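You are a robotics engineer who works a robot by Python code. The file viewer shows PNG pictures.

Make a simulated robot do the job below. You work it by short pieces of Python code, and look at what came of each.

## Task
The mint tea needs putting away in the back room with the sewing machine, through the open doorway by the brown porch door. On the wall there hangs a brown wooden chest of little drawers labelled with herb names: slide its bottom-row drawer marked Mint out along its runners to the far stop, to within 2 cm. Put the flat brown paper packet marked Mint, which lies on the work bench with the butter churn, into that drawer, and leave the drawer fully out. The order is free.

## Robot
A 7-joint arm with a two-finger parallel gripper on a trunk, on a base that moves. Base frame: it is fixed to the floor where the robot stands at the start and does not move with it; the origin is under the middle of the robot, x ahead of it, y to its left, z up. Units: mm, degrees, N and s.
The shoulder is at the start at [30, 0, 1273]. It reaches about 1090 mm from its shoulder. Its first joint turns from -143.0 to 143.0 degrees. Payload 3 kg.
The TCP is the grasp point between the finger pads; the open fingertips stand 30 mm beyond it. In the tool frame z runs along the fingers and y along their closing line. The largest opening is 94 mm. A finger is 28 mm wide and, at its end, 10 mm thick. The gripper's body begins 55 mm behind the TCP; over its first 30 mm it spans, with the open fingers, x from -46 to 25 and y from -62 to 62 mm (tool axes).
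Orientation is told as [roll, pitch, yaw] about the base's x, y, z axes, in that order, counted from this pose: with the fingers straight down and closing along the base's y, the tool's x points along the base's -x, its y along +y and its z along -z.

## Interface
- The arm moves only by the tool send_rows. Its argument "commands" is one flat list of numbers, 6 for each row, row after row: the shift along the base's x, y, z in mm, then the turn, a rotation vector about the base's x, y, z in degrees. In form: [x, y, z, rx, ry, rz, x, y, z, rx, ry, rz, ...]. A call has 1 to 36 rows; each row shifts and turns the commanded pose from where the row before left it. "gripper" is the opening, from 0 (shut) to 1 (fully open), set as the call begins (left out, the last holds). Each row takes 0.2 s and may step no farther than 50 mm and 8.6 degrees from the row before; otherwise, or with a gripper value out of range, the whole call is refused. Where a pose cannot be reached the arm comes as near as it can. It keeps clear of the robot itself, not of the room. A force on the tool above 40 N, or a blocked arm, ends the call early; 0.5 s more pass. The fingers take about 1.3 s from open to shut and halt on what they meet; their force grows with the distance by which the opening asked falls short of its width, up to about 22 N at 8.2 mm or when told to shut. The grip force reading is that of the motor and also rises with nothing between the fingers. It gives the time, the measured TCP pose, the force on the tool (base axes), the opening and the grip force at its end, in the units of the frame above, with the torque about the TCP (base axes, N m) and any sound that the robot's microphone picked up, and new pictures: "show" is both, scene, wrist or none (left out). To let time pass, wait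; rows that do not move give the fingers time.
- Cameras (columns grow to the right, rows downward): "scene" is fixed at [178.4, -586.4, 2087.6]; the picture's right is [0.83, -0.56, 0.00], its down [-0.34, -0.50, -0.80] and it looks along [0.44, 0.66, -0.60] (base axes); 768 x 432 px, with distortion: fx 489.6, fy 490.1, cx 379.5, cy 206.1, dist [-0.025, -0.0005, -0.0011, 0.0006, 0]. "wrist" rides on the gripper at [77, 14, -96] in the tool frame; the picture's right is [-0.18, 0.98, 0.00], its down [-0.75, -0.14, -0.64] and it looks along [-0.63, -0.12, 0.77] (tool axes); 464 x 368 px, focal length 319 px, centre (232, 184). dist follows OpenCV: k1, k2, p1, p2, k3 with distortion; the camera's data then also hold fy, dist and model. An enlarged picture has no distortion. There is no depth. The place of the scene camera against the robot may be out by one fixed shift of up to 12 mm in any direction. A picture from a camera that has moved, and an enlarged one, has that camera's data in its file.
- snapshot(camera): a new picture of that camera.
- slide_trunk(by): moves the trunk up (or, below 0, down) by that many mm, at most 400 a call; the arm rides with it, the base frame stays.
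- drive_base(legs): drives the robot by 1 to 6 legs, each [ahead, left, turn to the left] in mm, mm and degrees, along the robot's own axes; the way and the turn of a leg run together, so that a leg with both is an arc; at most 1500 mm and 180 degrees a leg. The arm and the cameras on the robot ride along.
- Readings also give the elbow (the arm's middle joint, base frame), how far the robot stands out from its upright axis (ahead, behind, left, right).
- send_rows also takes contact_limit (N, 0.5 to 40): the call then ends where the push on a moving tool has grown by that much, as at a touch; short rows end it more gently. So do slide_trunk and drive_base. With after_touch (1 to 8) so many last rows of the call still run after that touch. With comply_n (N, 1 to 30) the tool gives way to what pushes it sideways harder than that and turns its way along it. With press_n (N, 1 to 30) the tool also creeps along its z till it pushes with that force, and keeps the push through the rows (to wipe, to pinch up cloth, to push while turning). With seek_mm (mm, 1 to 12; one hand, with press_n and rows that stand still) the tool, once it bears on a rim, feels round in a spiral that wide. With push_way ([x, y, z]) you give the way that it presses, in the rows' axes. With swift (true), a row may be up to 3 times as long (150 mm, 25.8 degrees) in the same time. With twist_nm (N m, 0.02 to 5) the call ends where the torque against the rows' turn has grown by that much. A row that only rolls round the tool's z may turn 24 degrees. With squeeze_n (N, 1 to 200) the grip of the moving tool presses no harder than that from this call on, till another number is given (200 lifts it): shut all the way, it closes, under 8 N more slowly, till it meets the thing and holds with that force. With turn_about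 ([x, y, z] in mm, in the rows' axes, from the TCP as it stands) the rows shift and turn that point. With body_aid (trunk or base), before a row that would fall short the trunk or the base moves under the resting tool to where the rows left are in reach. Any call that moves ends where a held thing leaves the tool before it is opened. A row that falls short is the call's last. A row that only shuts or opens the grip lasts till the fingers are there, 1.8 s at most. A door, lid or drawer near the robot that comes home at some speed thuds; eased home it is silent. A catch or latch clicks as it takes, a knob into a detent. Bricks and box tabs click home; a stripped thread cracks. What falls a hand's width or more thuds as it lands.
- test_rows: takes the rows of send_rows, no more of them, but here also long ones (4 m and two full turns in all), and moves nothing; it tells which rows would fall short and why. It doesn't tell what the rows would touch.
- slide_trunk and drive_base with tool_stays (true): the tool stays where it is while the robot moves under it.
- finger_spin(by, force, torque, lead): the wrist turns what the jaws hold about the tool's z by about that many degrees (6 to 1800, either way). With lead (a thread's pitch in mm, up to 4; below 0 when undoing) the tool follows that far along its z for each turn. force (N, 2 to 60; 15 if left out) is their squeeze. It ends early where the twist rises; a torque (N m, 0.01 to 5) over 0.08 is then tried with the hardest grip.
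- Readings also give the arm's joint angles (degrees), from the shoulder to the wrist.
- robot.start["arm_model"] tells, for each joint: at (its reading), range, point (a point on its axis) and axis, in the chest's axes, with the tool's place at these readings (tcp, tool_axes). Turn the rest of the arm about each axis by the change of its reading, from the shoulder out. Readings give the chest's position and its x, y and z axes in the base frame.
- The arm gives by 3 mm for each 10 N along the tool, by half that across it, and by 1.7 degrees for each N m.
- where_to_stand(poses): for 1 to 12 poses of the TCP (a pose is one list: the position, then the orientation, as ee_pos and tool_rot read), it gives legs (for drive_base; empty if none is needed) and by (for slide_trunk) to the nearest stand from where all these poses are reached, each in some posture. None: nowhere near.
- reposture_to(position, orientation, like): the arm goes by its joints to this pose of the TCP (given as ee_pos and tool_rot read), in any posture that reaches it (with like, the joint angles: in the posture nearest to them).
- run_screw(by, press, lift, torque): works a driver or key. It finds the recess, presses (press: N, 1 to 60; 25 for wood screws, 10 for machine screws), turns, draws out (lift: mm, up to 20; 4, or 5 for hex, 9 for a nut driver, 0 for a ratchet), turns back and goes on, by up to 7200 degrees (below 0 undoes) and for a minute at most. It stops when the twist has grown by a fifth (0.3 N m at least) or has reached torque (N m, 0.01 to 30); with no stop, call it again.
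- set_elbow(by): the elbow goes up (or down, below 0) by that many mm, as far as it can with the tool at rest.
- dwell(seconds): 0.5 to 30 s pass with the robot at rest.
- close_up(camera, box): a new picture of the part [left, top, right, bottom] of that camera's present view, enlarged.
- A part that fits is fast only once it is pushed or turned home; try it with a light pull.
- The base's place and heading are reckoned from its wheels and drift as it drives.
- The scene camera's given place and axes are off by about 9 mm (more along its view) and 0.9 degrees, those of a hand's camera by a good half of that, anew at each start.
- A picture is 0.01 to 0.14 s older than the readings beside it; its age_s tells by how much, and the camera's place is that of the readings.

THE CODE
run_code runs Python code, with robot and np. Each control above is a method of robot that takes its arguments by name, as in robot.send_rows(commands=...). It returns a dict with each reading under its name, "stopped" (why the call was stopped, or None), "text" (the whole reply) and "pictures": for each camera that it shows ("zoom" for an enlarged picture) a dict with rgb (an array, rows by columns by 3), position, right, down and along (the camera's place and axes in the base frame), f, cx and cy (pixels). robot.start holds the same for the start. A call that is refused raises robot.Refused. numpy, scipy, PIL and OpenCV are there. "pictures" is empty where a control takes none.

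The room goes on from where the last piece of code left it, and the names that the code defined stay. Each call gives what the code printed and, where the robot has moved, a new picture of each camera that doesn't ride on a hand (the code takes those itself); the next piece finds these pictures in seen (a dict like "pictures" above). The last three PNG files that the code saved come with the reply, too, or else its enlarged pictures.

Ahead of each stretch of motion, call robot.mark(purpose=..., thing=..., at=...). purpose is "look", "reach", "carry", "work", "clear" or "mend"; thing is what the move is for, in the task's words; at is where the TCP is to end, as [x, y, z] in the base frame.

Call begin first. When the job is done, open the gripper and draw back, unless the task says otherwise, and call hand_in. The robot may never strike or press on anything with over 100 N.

Request:
begin()

```text
The code runs in /workdir/runs/start0.
time_s: 0.0
ee_pos: [408.7, -314.1, 1613.7]
tool_rot: [0.2, -0.1, 0.0]
force: [-0.6, 0.3, -0.3]
torque: [-0.02, -0.03, -0.02]
finger_gap: 94.1
grip_force: 0.1
joint angles: [26.6, 8.7, 6.4, 8.7, -12.9, 39.3, -38.4]
elbow: [227.5, -174.5, 1813.3]
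trunk travel left (down, up): [-365.0, 25.0]
robot x, y, heading: [-2.4, 1.9, -0.0]
stands out: [479.0, 297.0, 256.0, 383.0]
chest position: [3.6, -1.3, 1357.8]
chest axes: [[1.0, 0.0, -0.0017], [0.0, 1.0, 0.0012], [0.0017, -0.0012, 1.0]]
at 0 s; pictures: scene
```

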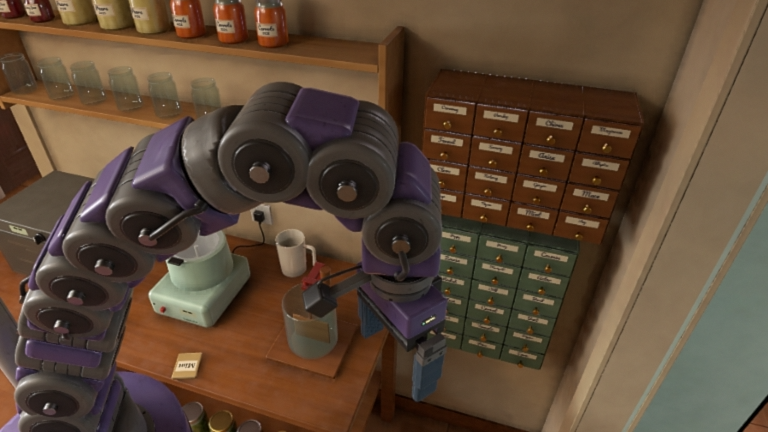

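```python
import json
s=robot.start
for k,v in s.items():
    if k=='pictures':
        for c,p in v.items():
            print(c,{a:(b if a!='rgb' else b.shape) for a,b in p.items()})
    else: print(k,v)
from PIL import Image
def save(p,n): Image.fromarray(p['rgb'].astype('uint8')).save(n)
r=robot.snapshot(camera='wrist'); W0=r['pictures']['wrist']; save(W0,'w0.png')
print({a:b for a,b in W0.items() if a!='rgb'})
r=robot.close_up(camera='scene',box=[410,60,660,260]); Z1=r['pictures']['zoom']; save(Z1,'z1.png')
print({a:(b if a!='rgb' else b.shape) for a,b in Z1.items()})
r=robot.close_up(camera='scene',box=[125,320,253,416]); Z2=r['pictures']['zoom']; save(Z2,'z2.png')
print({a:(b if a!='rgb' else b.shape) for a,b in Z2.items()})
```

```text
stopped None
text time_s: 0.0
ee_pos: [408.7, -314.1, 1613.7]
tool_rot: [0.2, -0.1, 0.0]
force: [-0.6, 0.3, -0.3]
torque: [-0.02, -0.03, -0.02]
finger_gap: 94.1
grip_force: 0.1
joint angles: [26.6, 8.7, 6.4, 8.7, -12.9, 39.3, -38.4]
elbow: [227.5, -174.5, 1813.3]
trunk travel left (down, up): [-365.0, 25.0]
robot x, y, heading: [-2.4, 1.9, -0.0]
stands out: [479.0, 297.0, 256.0, 383.0]
chest position: [3.6, -1.3, 1357.8]
chest axes: [[1.0, 0.0, -0.0017], [0.0, 1.0, 0.0012], [0.0017, -0.0012, 1.0]]
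time_s 0.0
ee_pos [408.7, -314.1, 1613.7]
tool_rot [0.2, -0.1, 0.0]
force [-0.6, 0.3, -0.3]
torque [-0.02, -0.03, -0.02]
finger_gap 94.1
grip_force 0.1
joint angles [26.6, 8.7, 6.4, 8.7, -12.9, 39.3, -38.4]
elbow [227.5, -174.5, 1813.3]
trunk travel left (down, up) [-365.0, 25.0]
robot x, y, heading [-2.4, 1.9, -0.0]
stands out [479.0, 297.0, 256.0, 383.0]
chest position [3.6, -1.3, 1357.8]
chest axes [[1.0, 0.0, -0.0017], [0.0, 1.0, 0.0012], [0.0017, -0.0012, 1.0]]
scene {'position': array([ 178.4, -586.4, 2087.6]), 'right': array([ 0.8306, -0.5569,  0.    ]), 'down': array([-0.335 , -0.4996, -0.7988]), 'along': array([ 0.4448,  0.6635, -0.6015]), 'f': 489.6, 'cx': 379.5, 'cy': 206.1, 'fy': 490.1, 'dist': array([-0.025 , -0.0005, -0.0011,  0.0006,  0.    ]), 'model': 'radial', 'age_s': 0.066, 'rgb': (432, 768, 3)}
wrist {'position': array([ 331.6, -299.2, 1709.3]), 'right': array([0.1827, 0.9832, 0.0036]), 'down': array([ 0.752 , -0.1421,  0.6437]), 'along': array([ 0.6333, -0.1148, -0.7653]), 'f': 318.7, 'cx': 232.0, 'cy': 184.0, 'age_s': 0.028, 'rgb': (368, 464, 3)}
arm_model {'at': [26.57, 8.69, 6.43, 8.69, -12.87, 39.29, -38.42], 'range': [[-141.0, 141.0], [-24.0, 37.0], [-36.0, 36.0], [-17.0, 37.0], [-164.0, 164.0], [-39.0, 39.0], [-172.0, 172.0]], 'point': [[27.8, 1.5, -84.1], [54.9, -11.9, 133.4], [104.7, -45.3, 255.7], [227.3, -171.8, 458.8], [274.3, -209.2, 490.9], [402.9, -311.0, 453.7], [403.2, -311.0, 393.7]], 'axis': [[0.0017, -0.0012, -1.0], [1.3416, 2.6833, -0.0009], [1.6085, -0.8045, -0.8749], [2.0926, 3.3138, 0.8], [0.6902, -0.5495, 0.4708], [1.864, 2.3506, 0.0109], [0.0051, 0.0006, -1.0]], 'slides': [False, False, False, False, False, False, False], 'tcp': [403.9, -310.9, 258.7], 'tool_axes': [[-1.0, -0.0001, -0.0051], [-0.0001, 1.0, 0.0006], [0.0051,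 0.0006, -1.0]]}
{'position': array([ 331.6, -299.2, 1709.3]), 'right': array([0.1827, 0.9832, 0.0036]), 'down': array([ 0.752 , -0.1421,  0.6437]), 'along': array([ 0.6333, -0.1148, -0.7653]), 'f': 318.7, 'cx': 232.0, 'cy': 184.0, 'age_s': 0.028}
{'position': array([ 178.4, -586.4, 2087.6]), 'right': array([ 0.8306, -0.5569,  0.    ]), 'down': array([-0.335 , -0.4996, -0.7988]), 'along': array([ 0.4448,  0.6635, -0.6015]), 'f': 1057.2, 'cx': 45.4, 'cy': 317.5, 'age_s': 0.066, 'rgb': (435, 768, 3)}
{'position': array([ 178.4, -586.4, 2087.6]), 'right': array([ 0.8306, -0.5569,  0.    ]), 'down': array([-0.335 , -0.4996, -0.7988]), 'along': array([ 0.4448,  0.6635, -0.6015]), 'f': 2162.4, 'cx': 1234.4, 'cy': -504.7, 'age_s': 0.066, 'rgb': (435, 768, 3)}
at 0 s; pictures: w0.png, z1.png, z2.png
```

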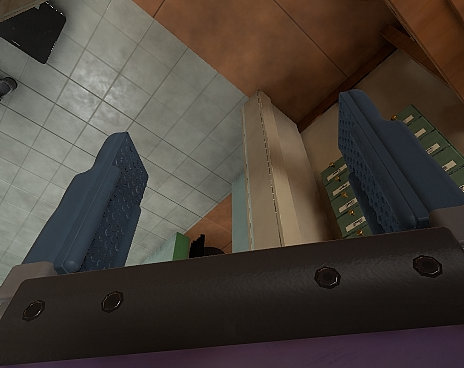

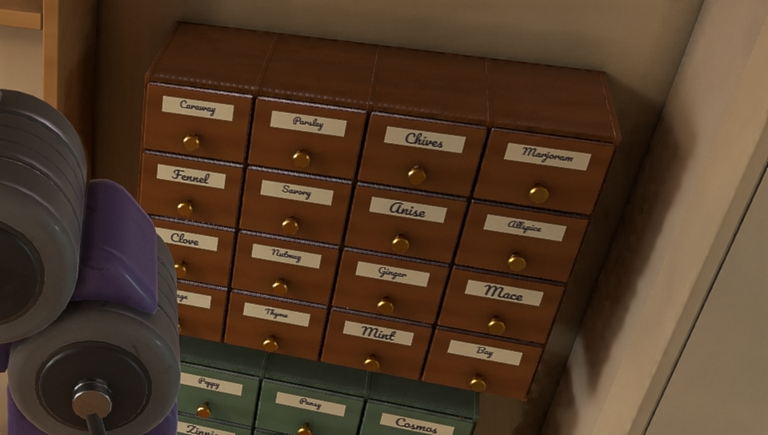

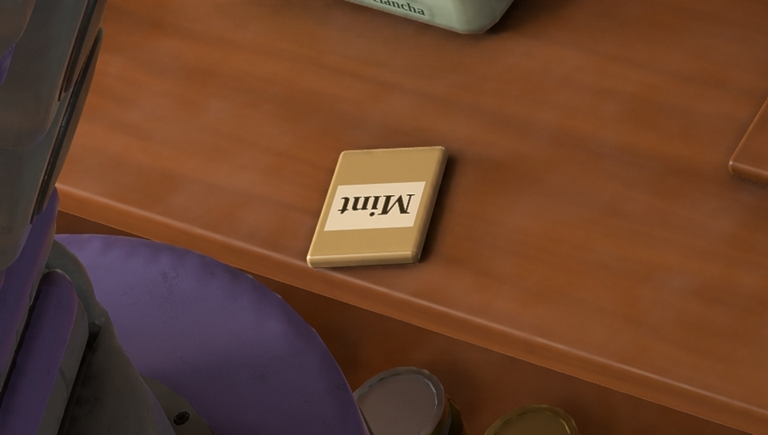

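```python
import cv2
S0=robot.snapshot(camera='scene')['pictures']['scene']
Image.fromarray(S0['rgb']).resize((1536,864),Image.LANCZOS).save('s0.png')
r=robot.close_up(camera='wrist',box=[290,80,464,250]); Z3=r['pictures']['zoom']; save(Z3,'z3.png')
r=robot.close_up(camera='scene',box=[400,200,640,400]); Z4=r['pictures']['zoom']; save(Z4,'z4.png')
def ray(p,u,v):
    if 'dist' in p:
        K=np.array([[p['f'],0,p['cx']],[0,p['fy'],p['cy']],[0,0,1]])
        x,y=cv2.undistortPoints(np.array([[[u,v]]],float),K,np.array(p['dist'],float))[0,0]
    else:
        x=(u-p['cx'])/p['f'];y=(v-p['cy'])/p['f']
    d=np.array(p['right'])*x+np.array(p['down'])*y+np.array(p['along'])
    return np.array(p['position'],float),d/np.linalg.norm(d)
def onz(p,u,v,z):
    o,d=ray(p,u,v);return o+d*(z-o[2])/d[2]
def onplane(p,u,v,P,n):
    o,d=ray(p,u,v);return o+d*np.dot(np.array(P)-o,n)/np.dot(d,n)
def tri(*rays):
    A=np.zeros((3,3));b=np.zeros(3)
    for o,d in rays:
        M=np.eye(3)-np.outer(d,d);A+=M;b+=M@o
    X=np.linalg.solve(A,b)
    return X,[round(float(np.linalg.norm(np.cross(X-o,d))),1) for o,d in rays]
def proj(p,X):
    q=np.array(X,float)-p['position'];z=q@p['along'];x=q@p['right']/z;y=q@p['down']/z
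    if 'dist' in p:
        k1,k2,p1,p2,k3=p['dist'];r2=x*x+y*y;s=1+k1*r2+k2*r2*r2
        x,y=x*s+2*p1*x*y+p2*(r2+2*x*x),y*s+p1*(r2+2*y*y)+2*p2*x*y
    return np.array([p['cx']+p['f']*x,p['cy']+p.get('fy',p['f'])*y])
np.set_printoptions(precision=1,suppress=True)
print(Z3['rgb'].shape,Z4['rgb'].shape)
```

```text
(368, 464, 3) (435, 768, 3)
at 0 s; pictures: s0.png, z3.png, z4.png
```

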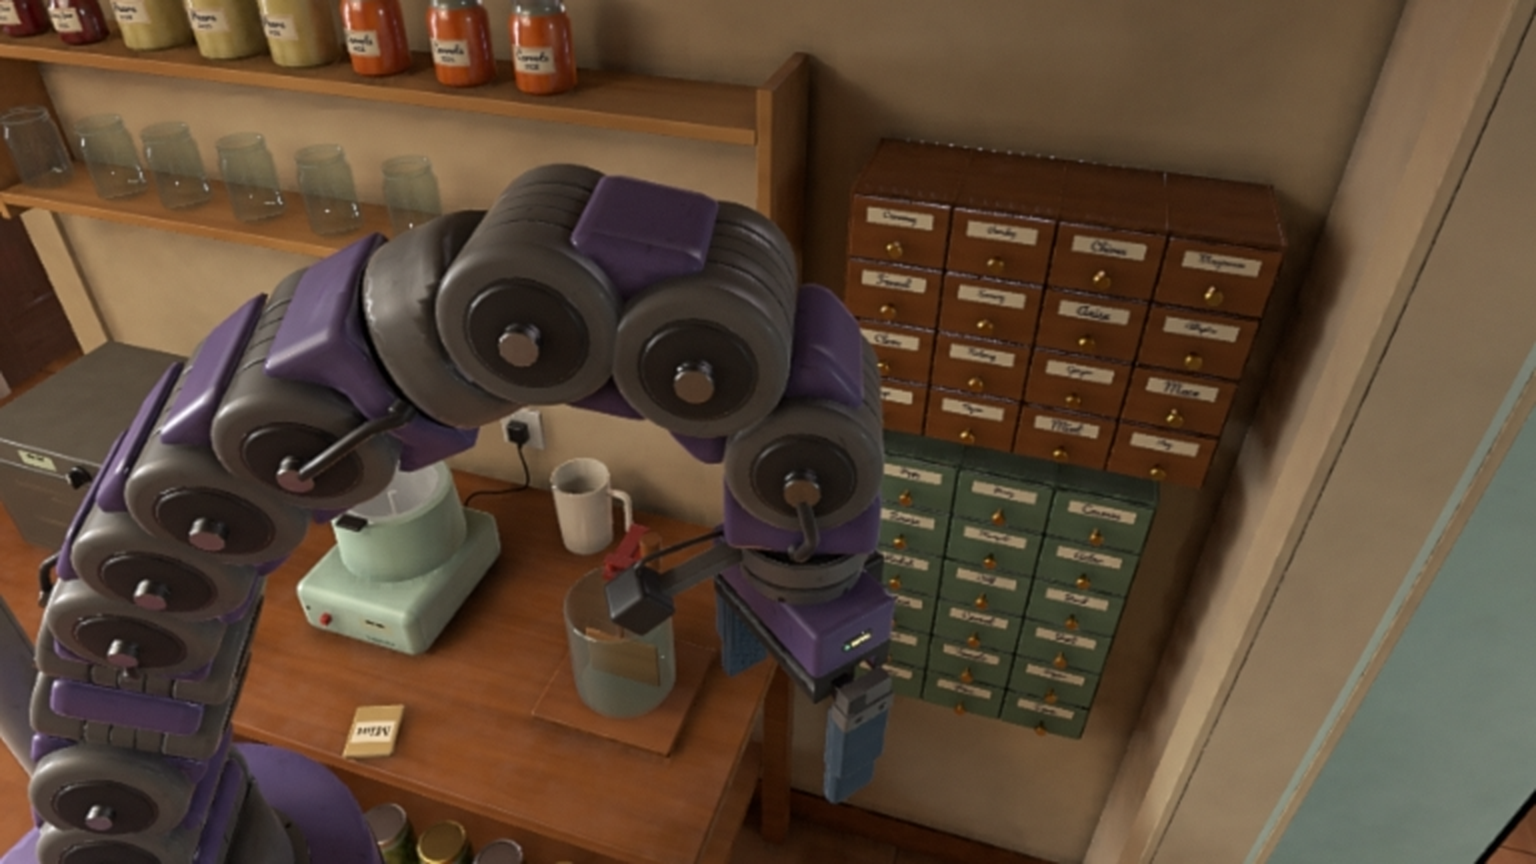

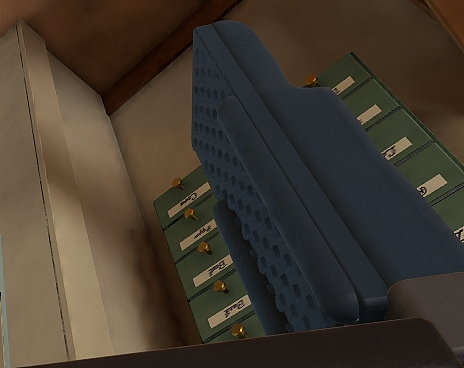

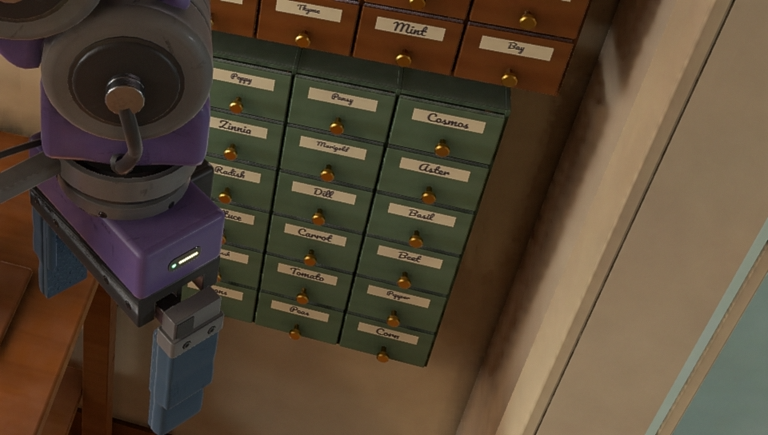

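```python
for a,b in [((178,183),(382,355)),((190,214),(393,320)),((204,248),(404,281)),((220,287),(416,240)),((238,331),(429,196)),((153,201),(426,366))]:
    print(tri(ray(Z3,*a),ray(Z4,*b)))
# horizontal directions
def hdir(p,a,b,z=1000):
    A=onz(p,*a,z);B=onz(p,*b,z);d=B-A;return np.degrees(np.arctan2(d[1],d[0])),A,B
print(hdir(Z1,(191,143),(538,193)))
print(hdir(Z1,(185,208),(517,262)))
print(hdir(Z1,(270,344),(478,383)))
print(hdir(Z1,(148,82),(617,143)))
print(hdir(Z2,(58,188),(768,440)))
print(hdir(S0,(0,20),(378,66)))
for z in (700,750,800,850,900,950):
    print(z,[onz(Z2,*q,z) for q in [(342,150),(446,147),(417,256),(307,259)]])
print(onz(W0,300,132,0),onz(W0,395,45,0),onz(W0,258,89,0),onz(W0,243,110,0),onz(W0,383,30,0),onz(W0,135,0,0))
print(onz(S0,388,420,0))
```

```text
(array([1019.6,  -86.5,  840.9]), [8.1, 8.1])
(array([1018.6,  -88. ,  919.8]), [7.4, 7.4])
(array([1020. ,  -86.9,  995.4]), [5.6, 5.6])
(array([1022. ,  -86. , 1070.9]), [4.6, 4.6])
(array([1026.4,  -84. , 1144.1]), [3.4, 3.4])
(array([1092.4, -114. ,  789. ]), [7.7, 7.7])
(np.float64(-51.45475593317303), array([1601.4,  963.5, 1000. ]), array([2045.8,  405.6, 1000. ]))
(np.float64(-51.80454605604474), array([1413.6,  759. , 1000. ]), array([1797.3,  271.3, 1000. ]))
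(np.float64(-51.47724673105657), array([1250.8,  345.7, 1000. ]), array([1454.7,   89.7, 1000. ]))
(np.float64(-51.300409830307956), array([1719.1, 1264.3, 1000. ]), array([2376.5,  443.8, 1000. ]))
(np.float64(-53.172087272106495), array([  33.3,  436.6, 1000. ]), array([ 314.9,   60.5, 1000. ]))
(np.float64(-52.67376228634829), array([-129.7, 4233. , 1000. ]), array([1747.8, 1770.8, 1000. ]))
700 [array([179.4, 634.6, 700. ]), array([246. , 593.2, 700. ]), array([198.8, 511.5, 700. ]), array([131.7, 553.5, 700. ])]
750 [array([179.3, 590.6, 750. ]), array([243.5, 550.7, 750. ]), array([198.1, 471.9, 750. ]), array([133.4, 512.4, 750. ])]
800 [array([179.3, 546.6, 800. ]), array([241.1, 508.2, 800. ]), array([197.3, 432.4, 800. ]), array([135.1, 471.4, 800. ])]
850 [array([179.3, 502.6, 850. ]), array([238.7, 465.7, 850. ]), array([196.6, 392.8, 850. ]), array([136.8, 430.3, 850. ])]
900 [array([179.2, 458.6, 900. ]), array([236.2, 423.2, 900. ]), array([195.9, 353.3, 900. ]), array([138.4, 389.2, 900. ])]
950 [array([179.2, 414.6, 950. ]), array([233.8, 380.7, 950. ]), array([195.1, 313.7, 950. ]), array([140.1, 348.1, 950. ])]
[1411.9  -66.9   -0. ] [984.3 437.5   0. ] [1089.1 -285.3    0. ] [1200.6 -388.7    0. ] [898.6 368.4   0. ] [ 547.2 -797.9    0. ]
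[862.5 365.9   0. ]
at 0 s; pictures: none, as the robot has not moved
```

```python
from scipy.spatial.transform import Rotation as Rot
th=np.radians(38.2)
n=np.array([np.cos(th),np.sin(th),0]);l=np.array([-np.sin(th),np.cos(th),0]);up=np.array([0,0,1.])
def room(P): P=np.array(P);return np.array([P@n,P@l,P[2]])
def base(a,b,z): return a*n+b*l+z*up
for a in (720,750,780):
    print('a',a)
    for nm,q in dict(knob=(372,363),tl=(331,308),tr=(434,326),bl=(320,362),br=(421,379),chestTL=(148,82),chestTR=(617,143),chestBR=(526,399)).items():
        print(nm,room(onplane(Z1,*q,n*(a-(22 if nm=='knob' else 0)),n)))
    zt=onplane(Z1,617,143,n*a,n)[2]
    print('back',room(onz(Z1,607,72,zt)),room(onz(Z1,179,22,zt)))
for z in (850,900):
    print([room(onz(S0,*q,z)) for q in [(118,367),(352,431),(390,330),(225,232),(187,365),(311,345),(335,378)]])
R0=np.diag([-1.,1,-1])
def Rm(rpy): return Rot.from_euler('xyz',rpy,degrees=True).as_matrix()@R0
def rpy(R): return Rot.from_matrix(R@R0.T).as_euler('xyz',degrees=True)
K=onplane(Z1,372,363,n*730,n);print(K)
for pitch in (-89,-70,-55):
    o=[0,pitch,38.2]
    print(pitch,Rm(o)[:,2],robot.where_to_stand(poses=[list(K)+o,list(K-n*200)+o])['text'])
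print(robot.where_to_stand(poses=[[187,406,930,0,0,58]])['text'])
print(robot.where_to_stand(poses=[list(K-n*80+up*20)+[0,0,38],list(K-n*80+up*140)+[0,0,38]])['text'])
```

```text
a 720
knob [ 698.  -632.7 1382.9]
tl [ 720.  -581.1 1427.3]
tr [ 720.  -684.9 1428. ]
bl [ 720.  -581.  1353.9]
br [ 720.  -686.6 1357.2]
chestTL [ 720.  -370.5 1652.4]
chestTR [ 720.  -790.3 1654.1]
chestBR [ 720.  -791.8 1357.5]
back [ 878.5 -796.2 1654.1] [ 876.5 -367.2 1654.1]
a 750
knob [ 728.  -634.7 1359.9]
tl [ 750.  -581.4 1406.3]
tr [ 750.  -688.5 1407. ]
bl [ 750.  -581.3 1330.6]
br [ 750.  -690.3 1334. ]
chestTL [ 750.  -364.1 1638.6]
chestTR [ 750.  -797.2 1640.3]
chestBR [ 750.  -798.8 1334.3]
back [ 913.6 -803.3 1640.3] [ 911.4 -360.7 1640.3]
a 780
knob [ 758.  -636.7 1336.9]
tl [ 780.  -581.8 1385.3]
tr [ 780.  -692.1 1386. ]
bl [ 780.  -581.7 1307.2]
br [ 780.  -693.9 1310.7]
chestTL [ 780.  -357.7 1624.7]
chestTR [ 780.  -804.2 1626.5]
chestBR [ 780.  -805.9 1311. ]
back [ 948.6 -810.5 1626.5] [ 946.4 -354.2 1626.5]
[array([352.5, 426.3, 850. ]), array([ 386.9, -297.6,  850. ]), array([ 734.3, -295.7,  850. ]), array([991.9, 462.2, 850. ]), array([423.7, 236.2, 850. ]), array([604.6, -82.5, 850. ]), array([ 520.5, -195.6,  850. ])]
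[array([329.3, 386. , 900. ]), array([ 362.3, -308.6,  900. ]), array([ 695.6, -306.8,  900. ]), array([942.9, 420.5, 900. ]), array([397.6, 203.6, 900. ]), array([ 571.2, -102.3,  900. ]), array([ 490.5, -210.8,  900. ])]
[ 966.3  -47.4 1358.4]
-89 [ 0.8  0.6 -0. ] legs: [[75.0, -75.0, 0.0]]
by: 0.0
-70 [ 0.7  0.6 -0.3] legs: [[150.0, 0.0, 0.0]]
by: 0.0
-55 [ 0.6  0.5 -0.6] legs: [[150.0, 0.0, 0.0]]
by: 0.0
legs: []
by: 0.0
legs: [[300.0, -225.0, 0.0]]
by: 0.0
at 0 s; pictures: scene
```

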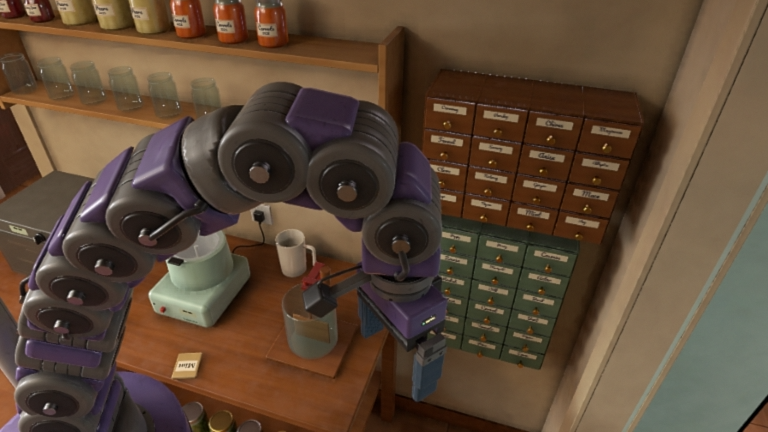

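```python
cur=robot.start
def row_to(P,o,frm=None):
    p0,o0=(cur['ee_pos'],cur['tool_rot']) if frm is None else frm
    return list(np.array(P)-p0)+list(Rot.from_matrix(Rm(o)@Rm(o0).T).as_rotvec(degrees=True))
r=robot.test_rows(commands=row_to([800,0,1270],[0,-20,0]));print(r)
for z,ps in ((1280,(0,-15,-30,-60,-85)),(1400,(0,-15,-30)),(900,(0,-15,-30))):
  for p in ps:
    out=[]
    for x in range(350,1101,50):
        t=robot.where_to_stand(poses=[[x,0,z,0,p,0]])
        out.append(f"{x}:{'ok' if t['legs']==[] else '-'}{int(t['by']) if t['legs']==[] and t['by'] else ''}")
    print(z,p,' '.join(out))
```

```text
{'stopped': None, 'text': 'every row is in reach', 'every row is in reach': '', 'pictures': {}}
1280 0 350:ok 400:ok 450:ok 500:ok 550:ok 600:ok 650:ok 700:ok 750:- 800:- 850:- 900:- 950:- 1000:- 1050:- 1100:-
1280 -15 350:ok-100 400:ok 450:ok 500:ok 550:ok 600:ok 650:ok 700:ok 750:ok 800:- 850:- 900:- 950:- 1000:- 1050:- 1100:-
1280 -30 350:ok-200 400:- 450:ok-100 500:ok 550:ok 600:ok 650:ok 700:ok 750:ok 800:ok 850:- 900:- 950:- 1000:- 1050:- 1100:-
1280 -60 350:- 400:- 450:- 500:- 550:- 600:ok 650:ok 700:ok 750:ok 800:ok 850:ok 900:ok 950:- 1000:- 1050:- 1100:-
1280 -85 350:- 400:- 450:- 500:- 550:- 600:- 650:ok 700:ok 750:ok 800:ok 850:ok 900:ok 950:- 1000:- 1050:- 1100:-
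1400 0 350:ok 400:ok 450:ok 500:ok 550:ok 600:ok 650:ok 700:- 750:- 800:- 850:- 900:- 950:- 1000:- 1050:- 1100:-
1400 -15 350:ok 400:ok 450:ok 500:ok 550:ok 600:ok 650:ok 700:ok 750:- 800:- 850:- 900:- 950:- 1000:- 1050:- 1100:-
1400 -30 350:ok-100 400:ok-100 450:ok 500:ok 550:ok 600:ok 650:ok 700:ok 750:ok 800:- 850:- 900:- 950:- 1000:- 1050:- 1100:-
900 0 350:ok 400:ok 450:ok 500:ok 550:ok 600:ok 650:ok 700:ok-100 750:- 800:- 850:- 900:- 950:- 1000:- 1050:- 1100:-
900 -15 350:ok 400:ok 450:ok 500:ok 550:ok 600:ok 650:ok 700:ok 750:ok 800:- 850:- 900:- 950:- 1000:- 1050:- 1100:-
900 -30 350:ok 400:ok 450:ok 500:ok 550:ok 600:ok 650:ok 700:ok 750:ok 800:ok-100 850:- 900:- 950:- 1000:- 1050:- 1100:-
at 0 s; pictures: scene
```

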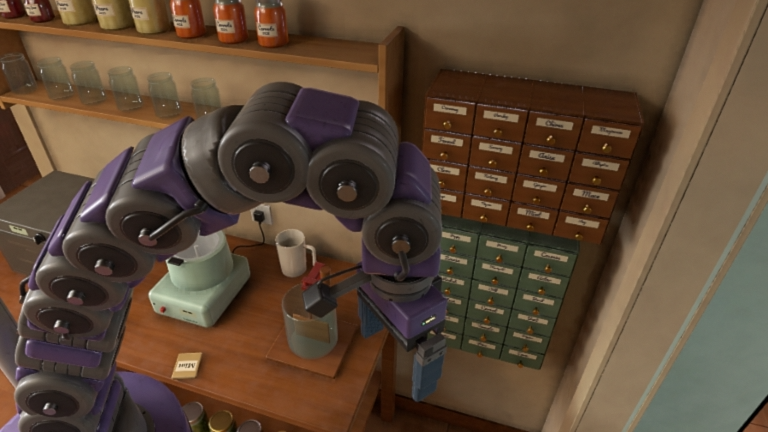

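```python
TH=38.2
def emu(stand,poses):
    # poses in room coords (a,b,z,pitch,yawroom), tested as if the robot stood at stand (a,b)
    rows=[];frm=(cur['ee_pos'],cur['tool_rot'])
    for a,b,z,p,y in poses:
        P=base(a-stand[0],b-stand[1],z);o=[0,p,y+TH]
        rows+=row_to(P,o,frm);frm=(P,o)
    return robot.test_rows(commands=rows)['text']
for st in [(40,-350),(60,-420),(60,-480),(100,-420)]:
    print(st)
    print('  knob',emu(st,[(st[0]+500,st[1]-140,1600,0,0),(740,-643,1290,-75,0),(850,-643,1266,-75,0),(680,-643,1266,-75,0),(630,-643,1280,-70,0)]))
    print('  place',emu(st,[(st[0]+500,st[1]-140,1600,0,0),(770,-643,1390,-15,0),(790,-643,1280,-15,0)]))
    print('  pick',emu(st,[(st[0]+500,st[1]-140,1600,0,0),(380,100,1300,-15,20),(440,260,950,-15,20),(440,260,840,-15,20)]))
r=robot.close_up(camera='wrist',box=[232,0,464,184]); Z5=r['pictures']['zoom']; save(Z5,'z5.png')
print(room(onz(W0,30,30,0)),room(onz(W0,247,97,0)))
```

```text
(40, -350)
  knob would fall short: row 2 (row 2: joint 3 at its end (1 is at the shoulder); short by 79.0 mm and 15.0 degrees; another posture of the arm reaches the last pose; with body_aid the robot looks for a place from which the rows are in reach)
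  place every row is in reach
  pick would fall short: row 2, 3, 4 (row 2: the arm would meet the robot's body; short by 231.0 mm and 8.0 degrees; the last pose is in reach with the trunk moved by -150.0 mm; with body_aid the robot looks for a place from which the rows are in reach)
(60, -420)
  knob every row is in reach
  place every row is in reach
  pick would fall short: row 2, 3, 4 (row 2: the arm would meet the robot's body; short by 560.0 mm and 18.0 degrees; no clear posture reaches the last pose from here; it does with the base 0.0 mm ahead and 100.0 to the left and the trunk moved by -150.0; with body_aid the robot looks for a place from which the rows are in reach)
(60, -480)
  knob every row is in reach
  place every row is in reach
  pick would fall short: row 2, 3, 4 (row 2: the arm would meet the robot's body; short by 609.0 mm and 19.0 degrees; no clear posture reaches the last pose from here; it does with the base 0.0 mm ahead and 100.0 to the left and the trunk moved by -300.0; with body_aid the robot looks for a place from which the rows are in reach)
(100, -420)
  knob every row is in reach
  place every row is in reach
  pick would fall short: row 2, 3, 4 (row 2: the arm would meet the robot's body; short by 578.0 mm and 19.0 degrees; no clear posture reaches the last pose from here; it does with the base -71.0 mm ahead and 71.0 to the left and the trunk moved by -150.0; with body_aid the robot looks for a place from which the rows are in reach)
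[ -388.4 -1424.8     0. ] [ 665.5 -973.2    0. ]
at 0 s; pictures: scene, z5.png
```

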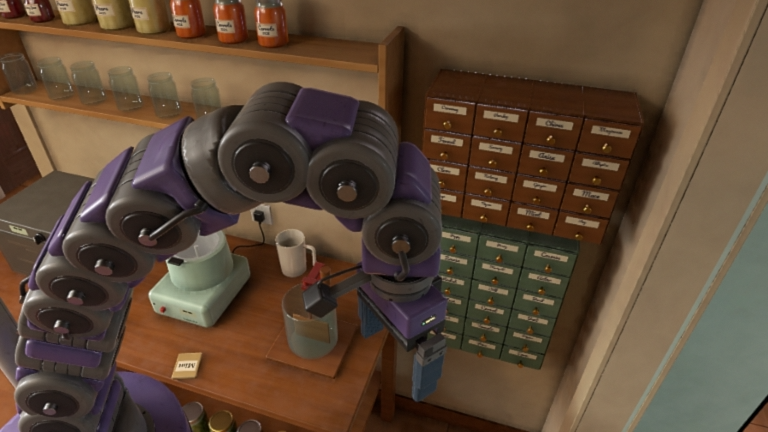

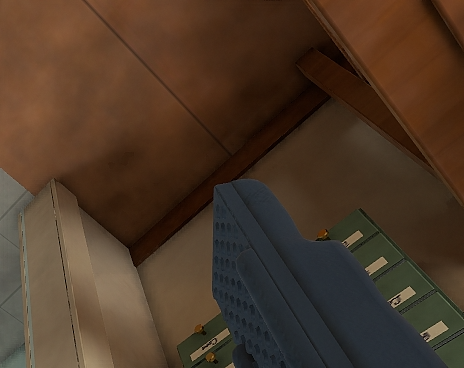

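```python
def emu(stand,poses,hd=0):
    rows=[];frm=(cur['ee_pos'],cur['tool_rot']);Rz=Rot.from_euler('z',-hd,degrees=True)
    for a,b,z,p,y in poses:
        P=Rz.apply(base(a-stand[0],b-stand[1],z));o=[0,p,y+TH-hd]
        rows+=row_to(P,o,frm);frm=(P,o)
    return robot.test_rows(commands=rows)['text'][:230]
for rr,z in ((550,1300),(700,1100),(700,850)):
    rows=[];frm=(cur['ee_pos'],cur['tool_rot'])
    for az in range(-30,131,10):
        P=[30+rr*np.cos(np.radians(az)),rr*np.sin(np.radians(az)),z];o=[0,-10,az]
        rows+=row_to(P,o,frm);frm=(np.array(P),o)
    print(rr,z,robot.test_rows(commands=rows)['text'][:300])
for st in [(60,-400),(100,-420)]:
  for hd in (-15,0,20,40):
    for p in (0,-15):
        print(st,hd,p,'pick',emu(st,[(st[0]+500,st[1]-140,1600,0,0),(650,-500,1350,-30,0),(500,-100,1350,-10,20),(380,100,1200,p,20),(440,260,950,p,20),(440,260,840,p,20)],hd))
print(room(onz(Z5,297,66,0)),room(onz(Z5,314,47,0)),room(onz(Z5,128,248,0)),room(onz(Z5,311,84,0)),room(onz(Z5,53,179,0)))
for z in (750,800,850,900): print(z,room(onz(Z5,305,0,z)),room(onz(Z5,464,217,z)),room(onz(S0,352,431,z)),room(onz(S0,390,330,z)))
```

```text
550 1300 would fall short: row 12, 13, 14, 15, 16, 17 (row 12: the arm would meet the robot's body; short by 35.0 mm and 4.0 degrees; the last pose is in reach with the trunk moved by -100.0 mm; with body_aid the robot looks for a place from which the rows are in reach)
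700 1100 would fall short: row 17 (row 17: the arm would meet the robot's body; short by 31.0 mm and 3.0 degrees; no clear posture reaches the last pose from here; it does with the base -141.0 mm ahead and 141.0 to the left and the trunk moved by -300.0; with body_aid the robot looks for a place from which t
700 850 would fall short: row 1, 2, 3, 4, 5, 6, 7, 8, 9, 10, 11, 12, 13, 14, 15, 16, 17 (row 1: joint 2 at its end (1 is at the shoulder); short by 28.0 mm and 1.0 degrees; no clear posture reaches the last pose from here; it does with the base -300.0 mm ahead and 0.0 to the left; with body_aid the robot lo
(60, -400) -15 0 pick would fall short: row 3, 4, 5, 6 (row 3: the arm would meet the robot's body; short by 294.0 mm and 20.0 degrees; no clear posture reaches the last pose from here; it does with the base -141.0 mm ahead and 141.0 to the left and th
(60, -400) -15 -15 pick would fall short: row 3, 4, 5, 6 (row 3: the arm would meet the robot's body; short by 294.0 mm and 20.0 degrees; no clear posture reaches the last pose from here; it does with the base -71.0 mm ahead and 71.0 to the left and the 
(60, -400) 0 0 pick would fall short: row 3, 4, 5, 6 (row 3: the arm would meet the robot's body; short by 185.0 mm and 12.0 degrees; no clear posture reaches the last pose from here; it does with the base 0.0 mm ahead and 100.0 to the left and the t
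(60, -400) 0 -15 pick would fall short: row 3, 4, 5, 6 (row 3: the arm would meet the robot's body; short by 185.0 mm and 12.0 degrees; no clear posture reaches the last pose from here; it does with the base 0.0 mm ahead and 100.0 to the left and the t
(60, -400) 20 0 pick would fall short: row 5, 6 (row 5: joint 2 at its end (1 is at the shoulder); short by 74.0 mm and 0.0 degrees; no clear posture reaches the last pose from here; it does with the base 71.0 mm ahead and 71.0 to the left and the tru
(60, -400) 20 -15 pick would fall short: row 5, 6 (row 5: joint 2 at its end (1 is at the shoulder); short by 25.0 mm and 0.0 degrees; the last pose is in reach with the trunk moved by -200.0 mm; with body_aid the robot looks for a place from which the 
(60, -400) 40 0 pick would fall short: row 5, 6 (row 5: joint 2 at its end (1 is at the shoulder); short by 60.0 mm and 0.0 degrees; no clear posture reaches the last pose from here; it does with the base 100.0 mm ahead and 0.0 to the left and the tru
(60, -400) 40 -15 pick would fall short: row 5, 6 (row 5: joint 2 at its end (1 is at the shoulder); short by 12.0 mm and 0.0 degrees; the last pose is in reach with the trunk moved by -150.0 mm; with body_aid the robot looks for a place from which the 
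(100, -420) -15 0 pick would fall short: row 3, 4, 5, 6 (row 3: the arm would meet the robot's body; short by 327.0 mm and 22.0 degrees; no clear posture reaches the last pose from here; it does with the base -200.0 mm ahead and 0.0 to the left and the 
(100, -420) -15 -15 pick would fall short: row 3, 4, 5, 6 (row 3: the arm would meet the robot's body; short by 327.0 mm and 22.0 degrees; no clear posture reaches the last pose from here; it does with the base -200.0 mm ahead and 0.0 to the left and the 
(100, -420) 0 0 pick would fall short: row 3, 4, 5, 6 (row 3: the arm would meet the robot's body; short by 248.0 mm and 17.0 degrees; no clear posture reaches the last pose from here; it does with the base 0.0 mm ahead and 100.0 to the left and the t
(100, -420) 0 -15 pick would fall short: row 3, 4, 5, 6 (row 3: the arm would meet the robot's body; short by 248.0 mm and 17.0 degrees; no clear posture reaches the last pose from here; it does with the base -71.0 mm ahead and 71.0 to the left and the 
(100, -420) 20 0 pick would fall short: row 5, 6 (row 5: joint 2 at its end (1 is at the shoulder); short by 75.0 mm and 0.0 degrees; no clear posture reaches the last pose from here; it does with the base 71.0 mm ahead and 71.0 to the left and the tru
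(100, -420) 20 -15 pick would fall short: row 4, 5, 6 (row 4: the arm would meet the robot's body; short by 185.0 mm and 3.0 degrees; the last pose is in reach with the trunk moved by -200.0 mm; with body_aid the robot looks for a place from which the ro
(100, -420) 40 0 pick would fall short: row 5, 6 (row 5: joint 2 at its end (1 is at the shoulder); short by 59.0 mm and 0.0 degrees; no clear posture reaches the last pose from here; it does with the base 100.0 mm ahead and 0.0 to the left and the tru
(100, -420) 40 -15 pick would fall short: row 5, 6 (row 5: joint 2 at its end (1 is at the shoulder); short by 15.0 mm and 0.0 degrees; the last pose is in reach with the trunk moved by -150.0 mm; with body_aid the robot looks for a place from which the 
[ 937.  -282.2    0. ] [ 929.8 -230.3    0. ] [1007.5 -904.9    0. ] [1001.9 -282.4    0. ] [ 683.6 -898.     0. ]
750 [ 494.6 -299.3  750. ] [ 971.4 -298.7  750. ] [ 436.2 -275.5  750. ] [ 811.6 -273.4  750. ]
800 [ 472.8 -306.6  800. ] [ 924.7 -306.1  800. ] [ 411.6 -286.5  800. ] [ 772.9 -284.6  800. ]
850 [ 450.9 -314.   850. ] [ 878.  -313.5  850. ] [ 386.9 -297.6  850. ] [ 734.3 -295.7  850. ]
900 [ 429.1 -321.3  900. ] [ 831.3 -320.8  900. ] [ 362.3 -308.6  900. ] [ 695.6 -306.8  900. ]
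at 0 s; pictures: scene
```

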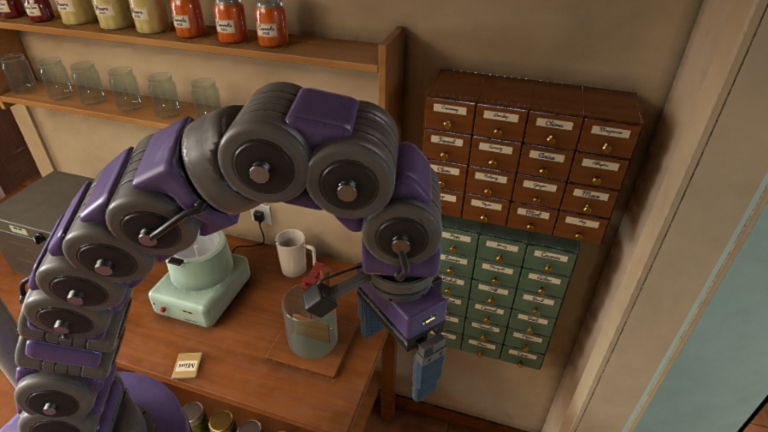

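```python
from scipy.interpolate import CubicSpline, PchipInterpolator
from scipy.spatial.transform import Slerp, RotationSpline
def plan(wps,frm=None,step=45.,rstep=7.5,ramp=2.5):
    p0,o0=(cur['ee_pos'],cur['tool_rot']) if frm is None else frm
    Ps=np.array([p0]+[w[0] for w in wps],float)
    Rs=Rot.from_matrix([Rm(o0)]+[Rm(w[1]) for w in wps])
    d=np.maximum(np.linalg.norm(np.diff(Ps,axis=0),axis=1)/step,np.degrees((Rs[1:]*Rs[:-1].inv()).magnitude())/rstep)+1e-6
    t=np.r_[0,np.cumsum(d)]
    fp=PchipInterpolator(t,Ps);fr=Slerp(t,Rs)
    tt=np.linspace(0,t[-1],600);P=fp(tt);R=fr(np.clip(tt,0,t[-1]))
    c=np.r_[0,np.cumsum(np.maximum(np.linalg.norm(np.diff(P,axis=0),axis=1)/step,np.degrees((R[1:]*R[:-1].inv()).magnitude())/rstep)+1e-9)]
    N=1
    while True:
        i=np.arange(N);w=np.minimum(1,np.minimum(i+1,N-i)/ramp)
        if w.sum()>=c[-1]:break
        N+=1
    s=np.r_[0,np.cumsum(w)]/w.sum()*c[-1];ts=np.clip(np.interp(s,c,tt),0,t[-1])
    P=fp(ts);R=fr(ts)
    rows=np.c_[np.diff(P,axis=0),(R[1:]*R[:-1].inv()).as_rotvec(degrees=True)]
    return [float(x) for x in rows.ravel()]
def go(rows,**k):
    global cur
    cur=robot.send_rows(commands=rows,**k);print(cur['text']);return cur
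wps=[]
for f in (.25,.5,.75,1):
    az=np.radians(-39.7+f*84.7);rr=492+f*58
    wps.append(([30+rr*np.cos(az),rr*np.sin(az),1613-f*113],[0,0,63*f]))
rows=plan(wps);t=robot.test_rows(commands=rows)['text'];print(len(rows)//6,t)
if t.startswith('every'):
    robot.mark(purpose='reach',thing='drawer marked Mint',at=wps[-1][0])
    go(rows,gripper=0.55,show='wrist');W1=cur['pictures']['wrist'];Image.fromarray(W1['rgb']).resize((928,736),Image.LANCZOS).save('w1.png')
```

```text
19 every row is in reach
time_s: 4.9
ee_pos: [417.3, 388.9, 1501.1]
tool_rot: [-0.1, 0.1, 62.9]
force: [0.3, -0.2, -0.4]
torque: [0.02, 0.01, 0.02]
finger_gap: 51.2
grip_force: 0.0
joint angles: [-22.4, 10.3, -13.7, 11.2, 23.6, 33.4, -21.2]
elbow: [244.5, 232.3, 1756.9]
joints allow a turn about the tool's z of: [190.0, -150.0]
trunk travel left (down, up): [-365.0, 25.0]
robot x, y, heading: [-2.4, 1.9, -0.0]
stands out: [487.0, 295.0, 457.0, 265.0]
chest position: [2.0, 3.2, 1358.2]
chest axes: [[1.0, 0.0, -0.0015], [0.0, 1.0, -0.0028], [0.0015, 0.0028, 1.0]]
at 5 s; pictures: scene, w1.png
```

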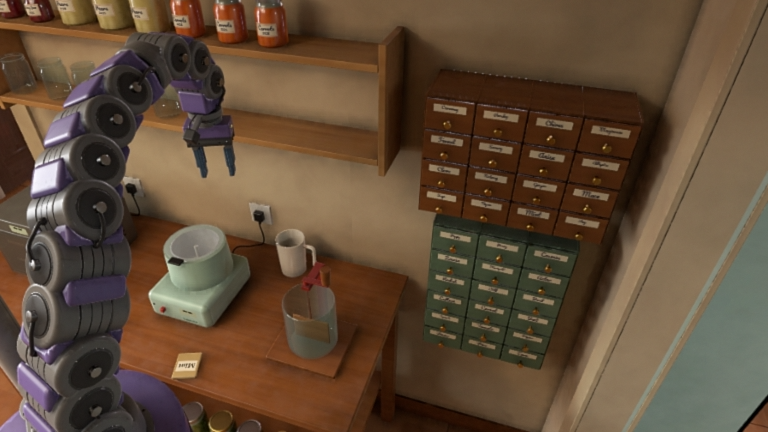

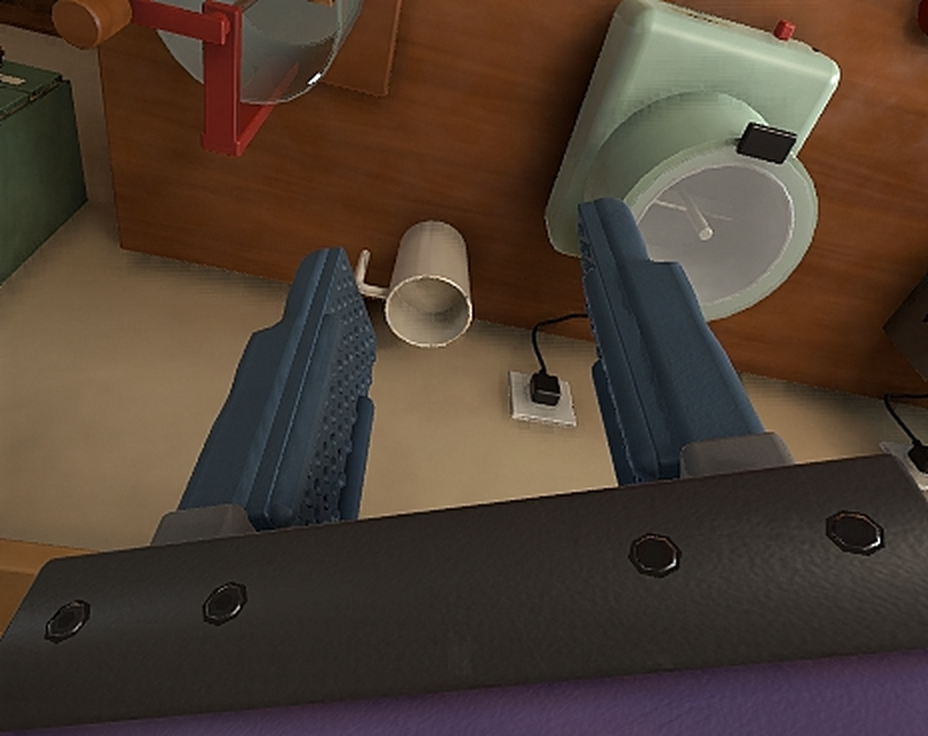

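```python
S1=robot.snapshot(camera='scene')['pictures']['scene']
print(S1['position'],S1['along']*1000)
def w2(u,v): return ((u+.5)/2-.5,(v+.5)/2-.5)
for nm,a,b in [('bench corner',(121,247),(408,276)),('plug',(545,390),(259,215)),('board',(386,95),(356,322)),('red knob',(786,28),(162,310)),('clip',(766,143),(176,261)),('mug',(429,310),(290,238)),('churn knob',(78,20),(326,270))]:
    X,e=tri(ray(W1,*w2(*a)),ray(S1,*b));print(nm,room(X),e)
Z6=robot.close_up(camera='scene',box=[150,110,278,182])['pictures']['zoom']
Z7=robot.close_up(camera='scene',box=[470,180,598,252])['pictures']['zoom'];save(Z7,'z7.png')
Z8=robot.close_up(camera='scene',box=[410,60,660,260])['pictures']['zoom'];save(Z8,'z8.png')
def tool2b(q,c=None):
    c=cur if c is None else c
    return np.array(c['ee_pos'])+Rm(c['tool_rot'])@np.array(q,float)
im=Z6['rgb'].copy()
for sy in (-1,1):
    for x in (-10,10):
        u=proj(Z6,tool2b([x,sy*25.6,30]));cv2.circle(im,(int(u[0]),int(u[1])),2,(255,255,0),-1)
Image.fromarray(im).save('z6.png')
```

```text
[ 178.4 -586.4 2087.6] [ 444.8  663.5 -601.5]
bench corner [ 979.4 -293.2  869.7] [12.8, 12.8]
plug [ 958.4  254.4 1019.9] [11.5, 11.5]
board [849.5 -64.9 626.9] [69.0, 69.0]
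red knob [550.4 387.4 898.2] [14.3, 14.3]
clip [ 618.1  336.5 1064.7] [12.6, 12.6]
mug [ 877.8   93.3 1021. ] [10.8, 10.8]
churn knob [ 616.5 -159.1 1190.8] [9.5, 9.5]
at 5 s; pictures: z7.png, z8.png, z6.png
```

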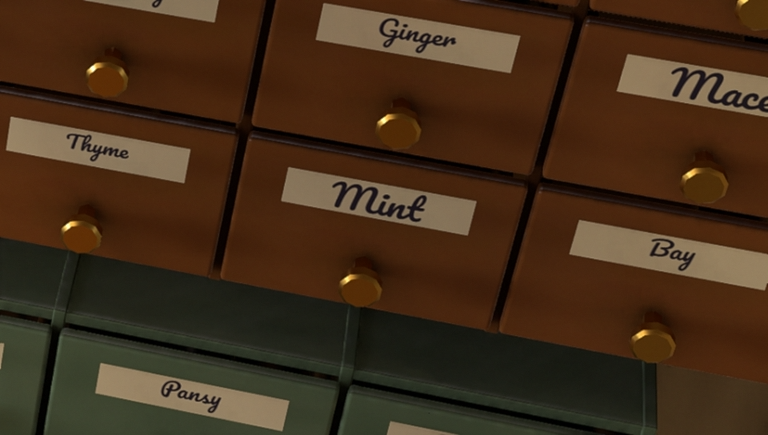

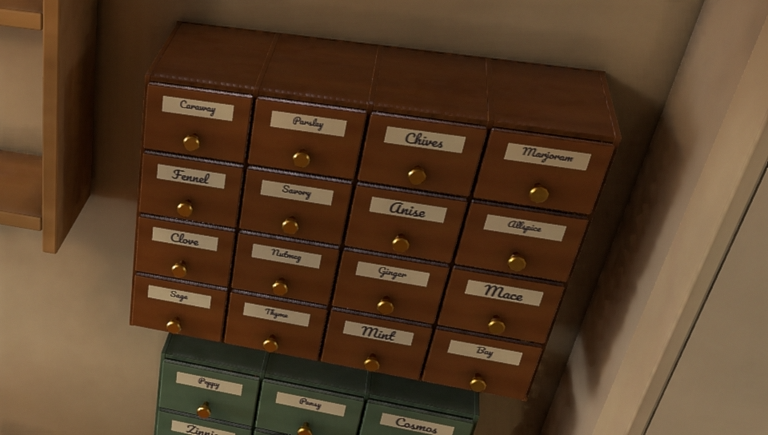

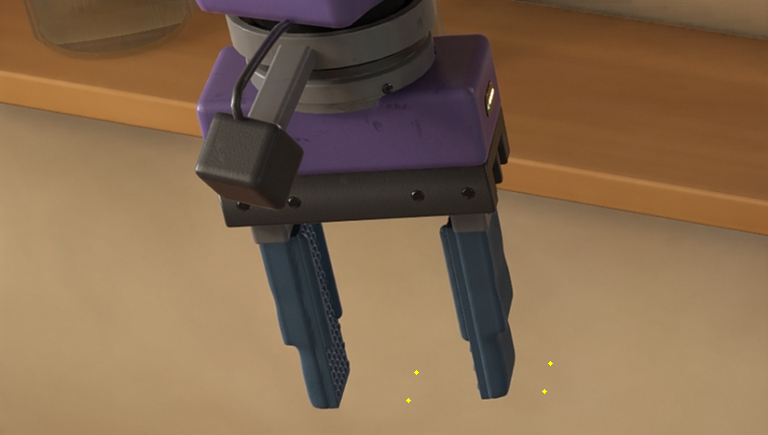

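```python
def crop(p,box,k,name):
    im=Image.fromarray(p['rgb']).crop(box);im=im.resize((im.width*k,im.height*k),Image.BICUBIC)
    a=np.array(im).astype(float);a=255*(a/255)**0.7
    Image.fromarray(a.astype('uint8')).save(name)
    return lambda u,v:(box[0]+(u+.5)/k-.5,box[1]+(v+.5)/k-.5)
C1=dict(cur)
c6=crop(Z6,(240,200,560,430),3,'a.png')
Z9=robot.close_up(camera='wrist',box=[80,40,400,294])['pictures']['zoom'];c9=crop(Z9,(0,0,464,368),2,'b.png')
c4=crop(Z4,(0,150,280,435),3,'c.png')
```

```text
at 5 s; pictures: a.png, b.png, c.png
```

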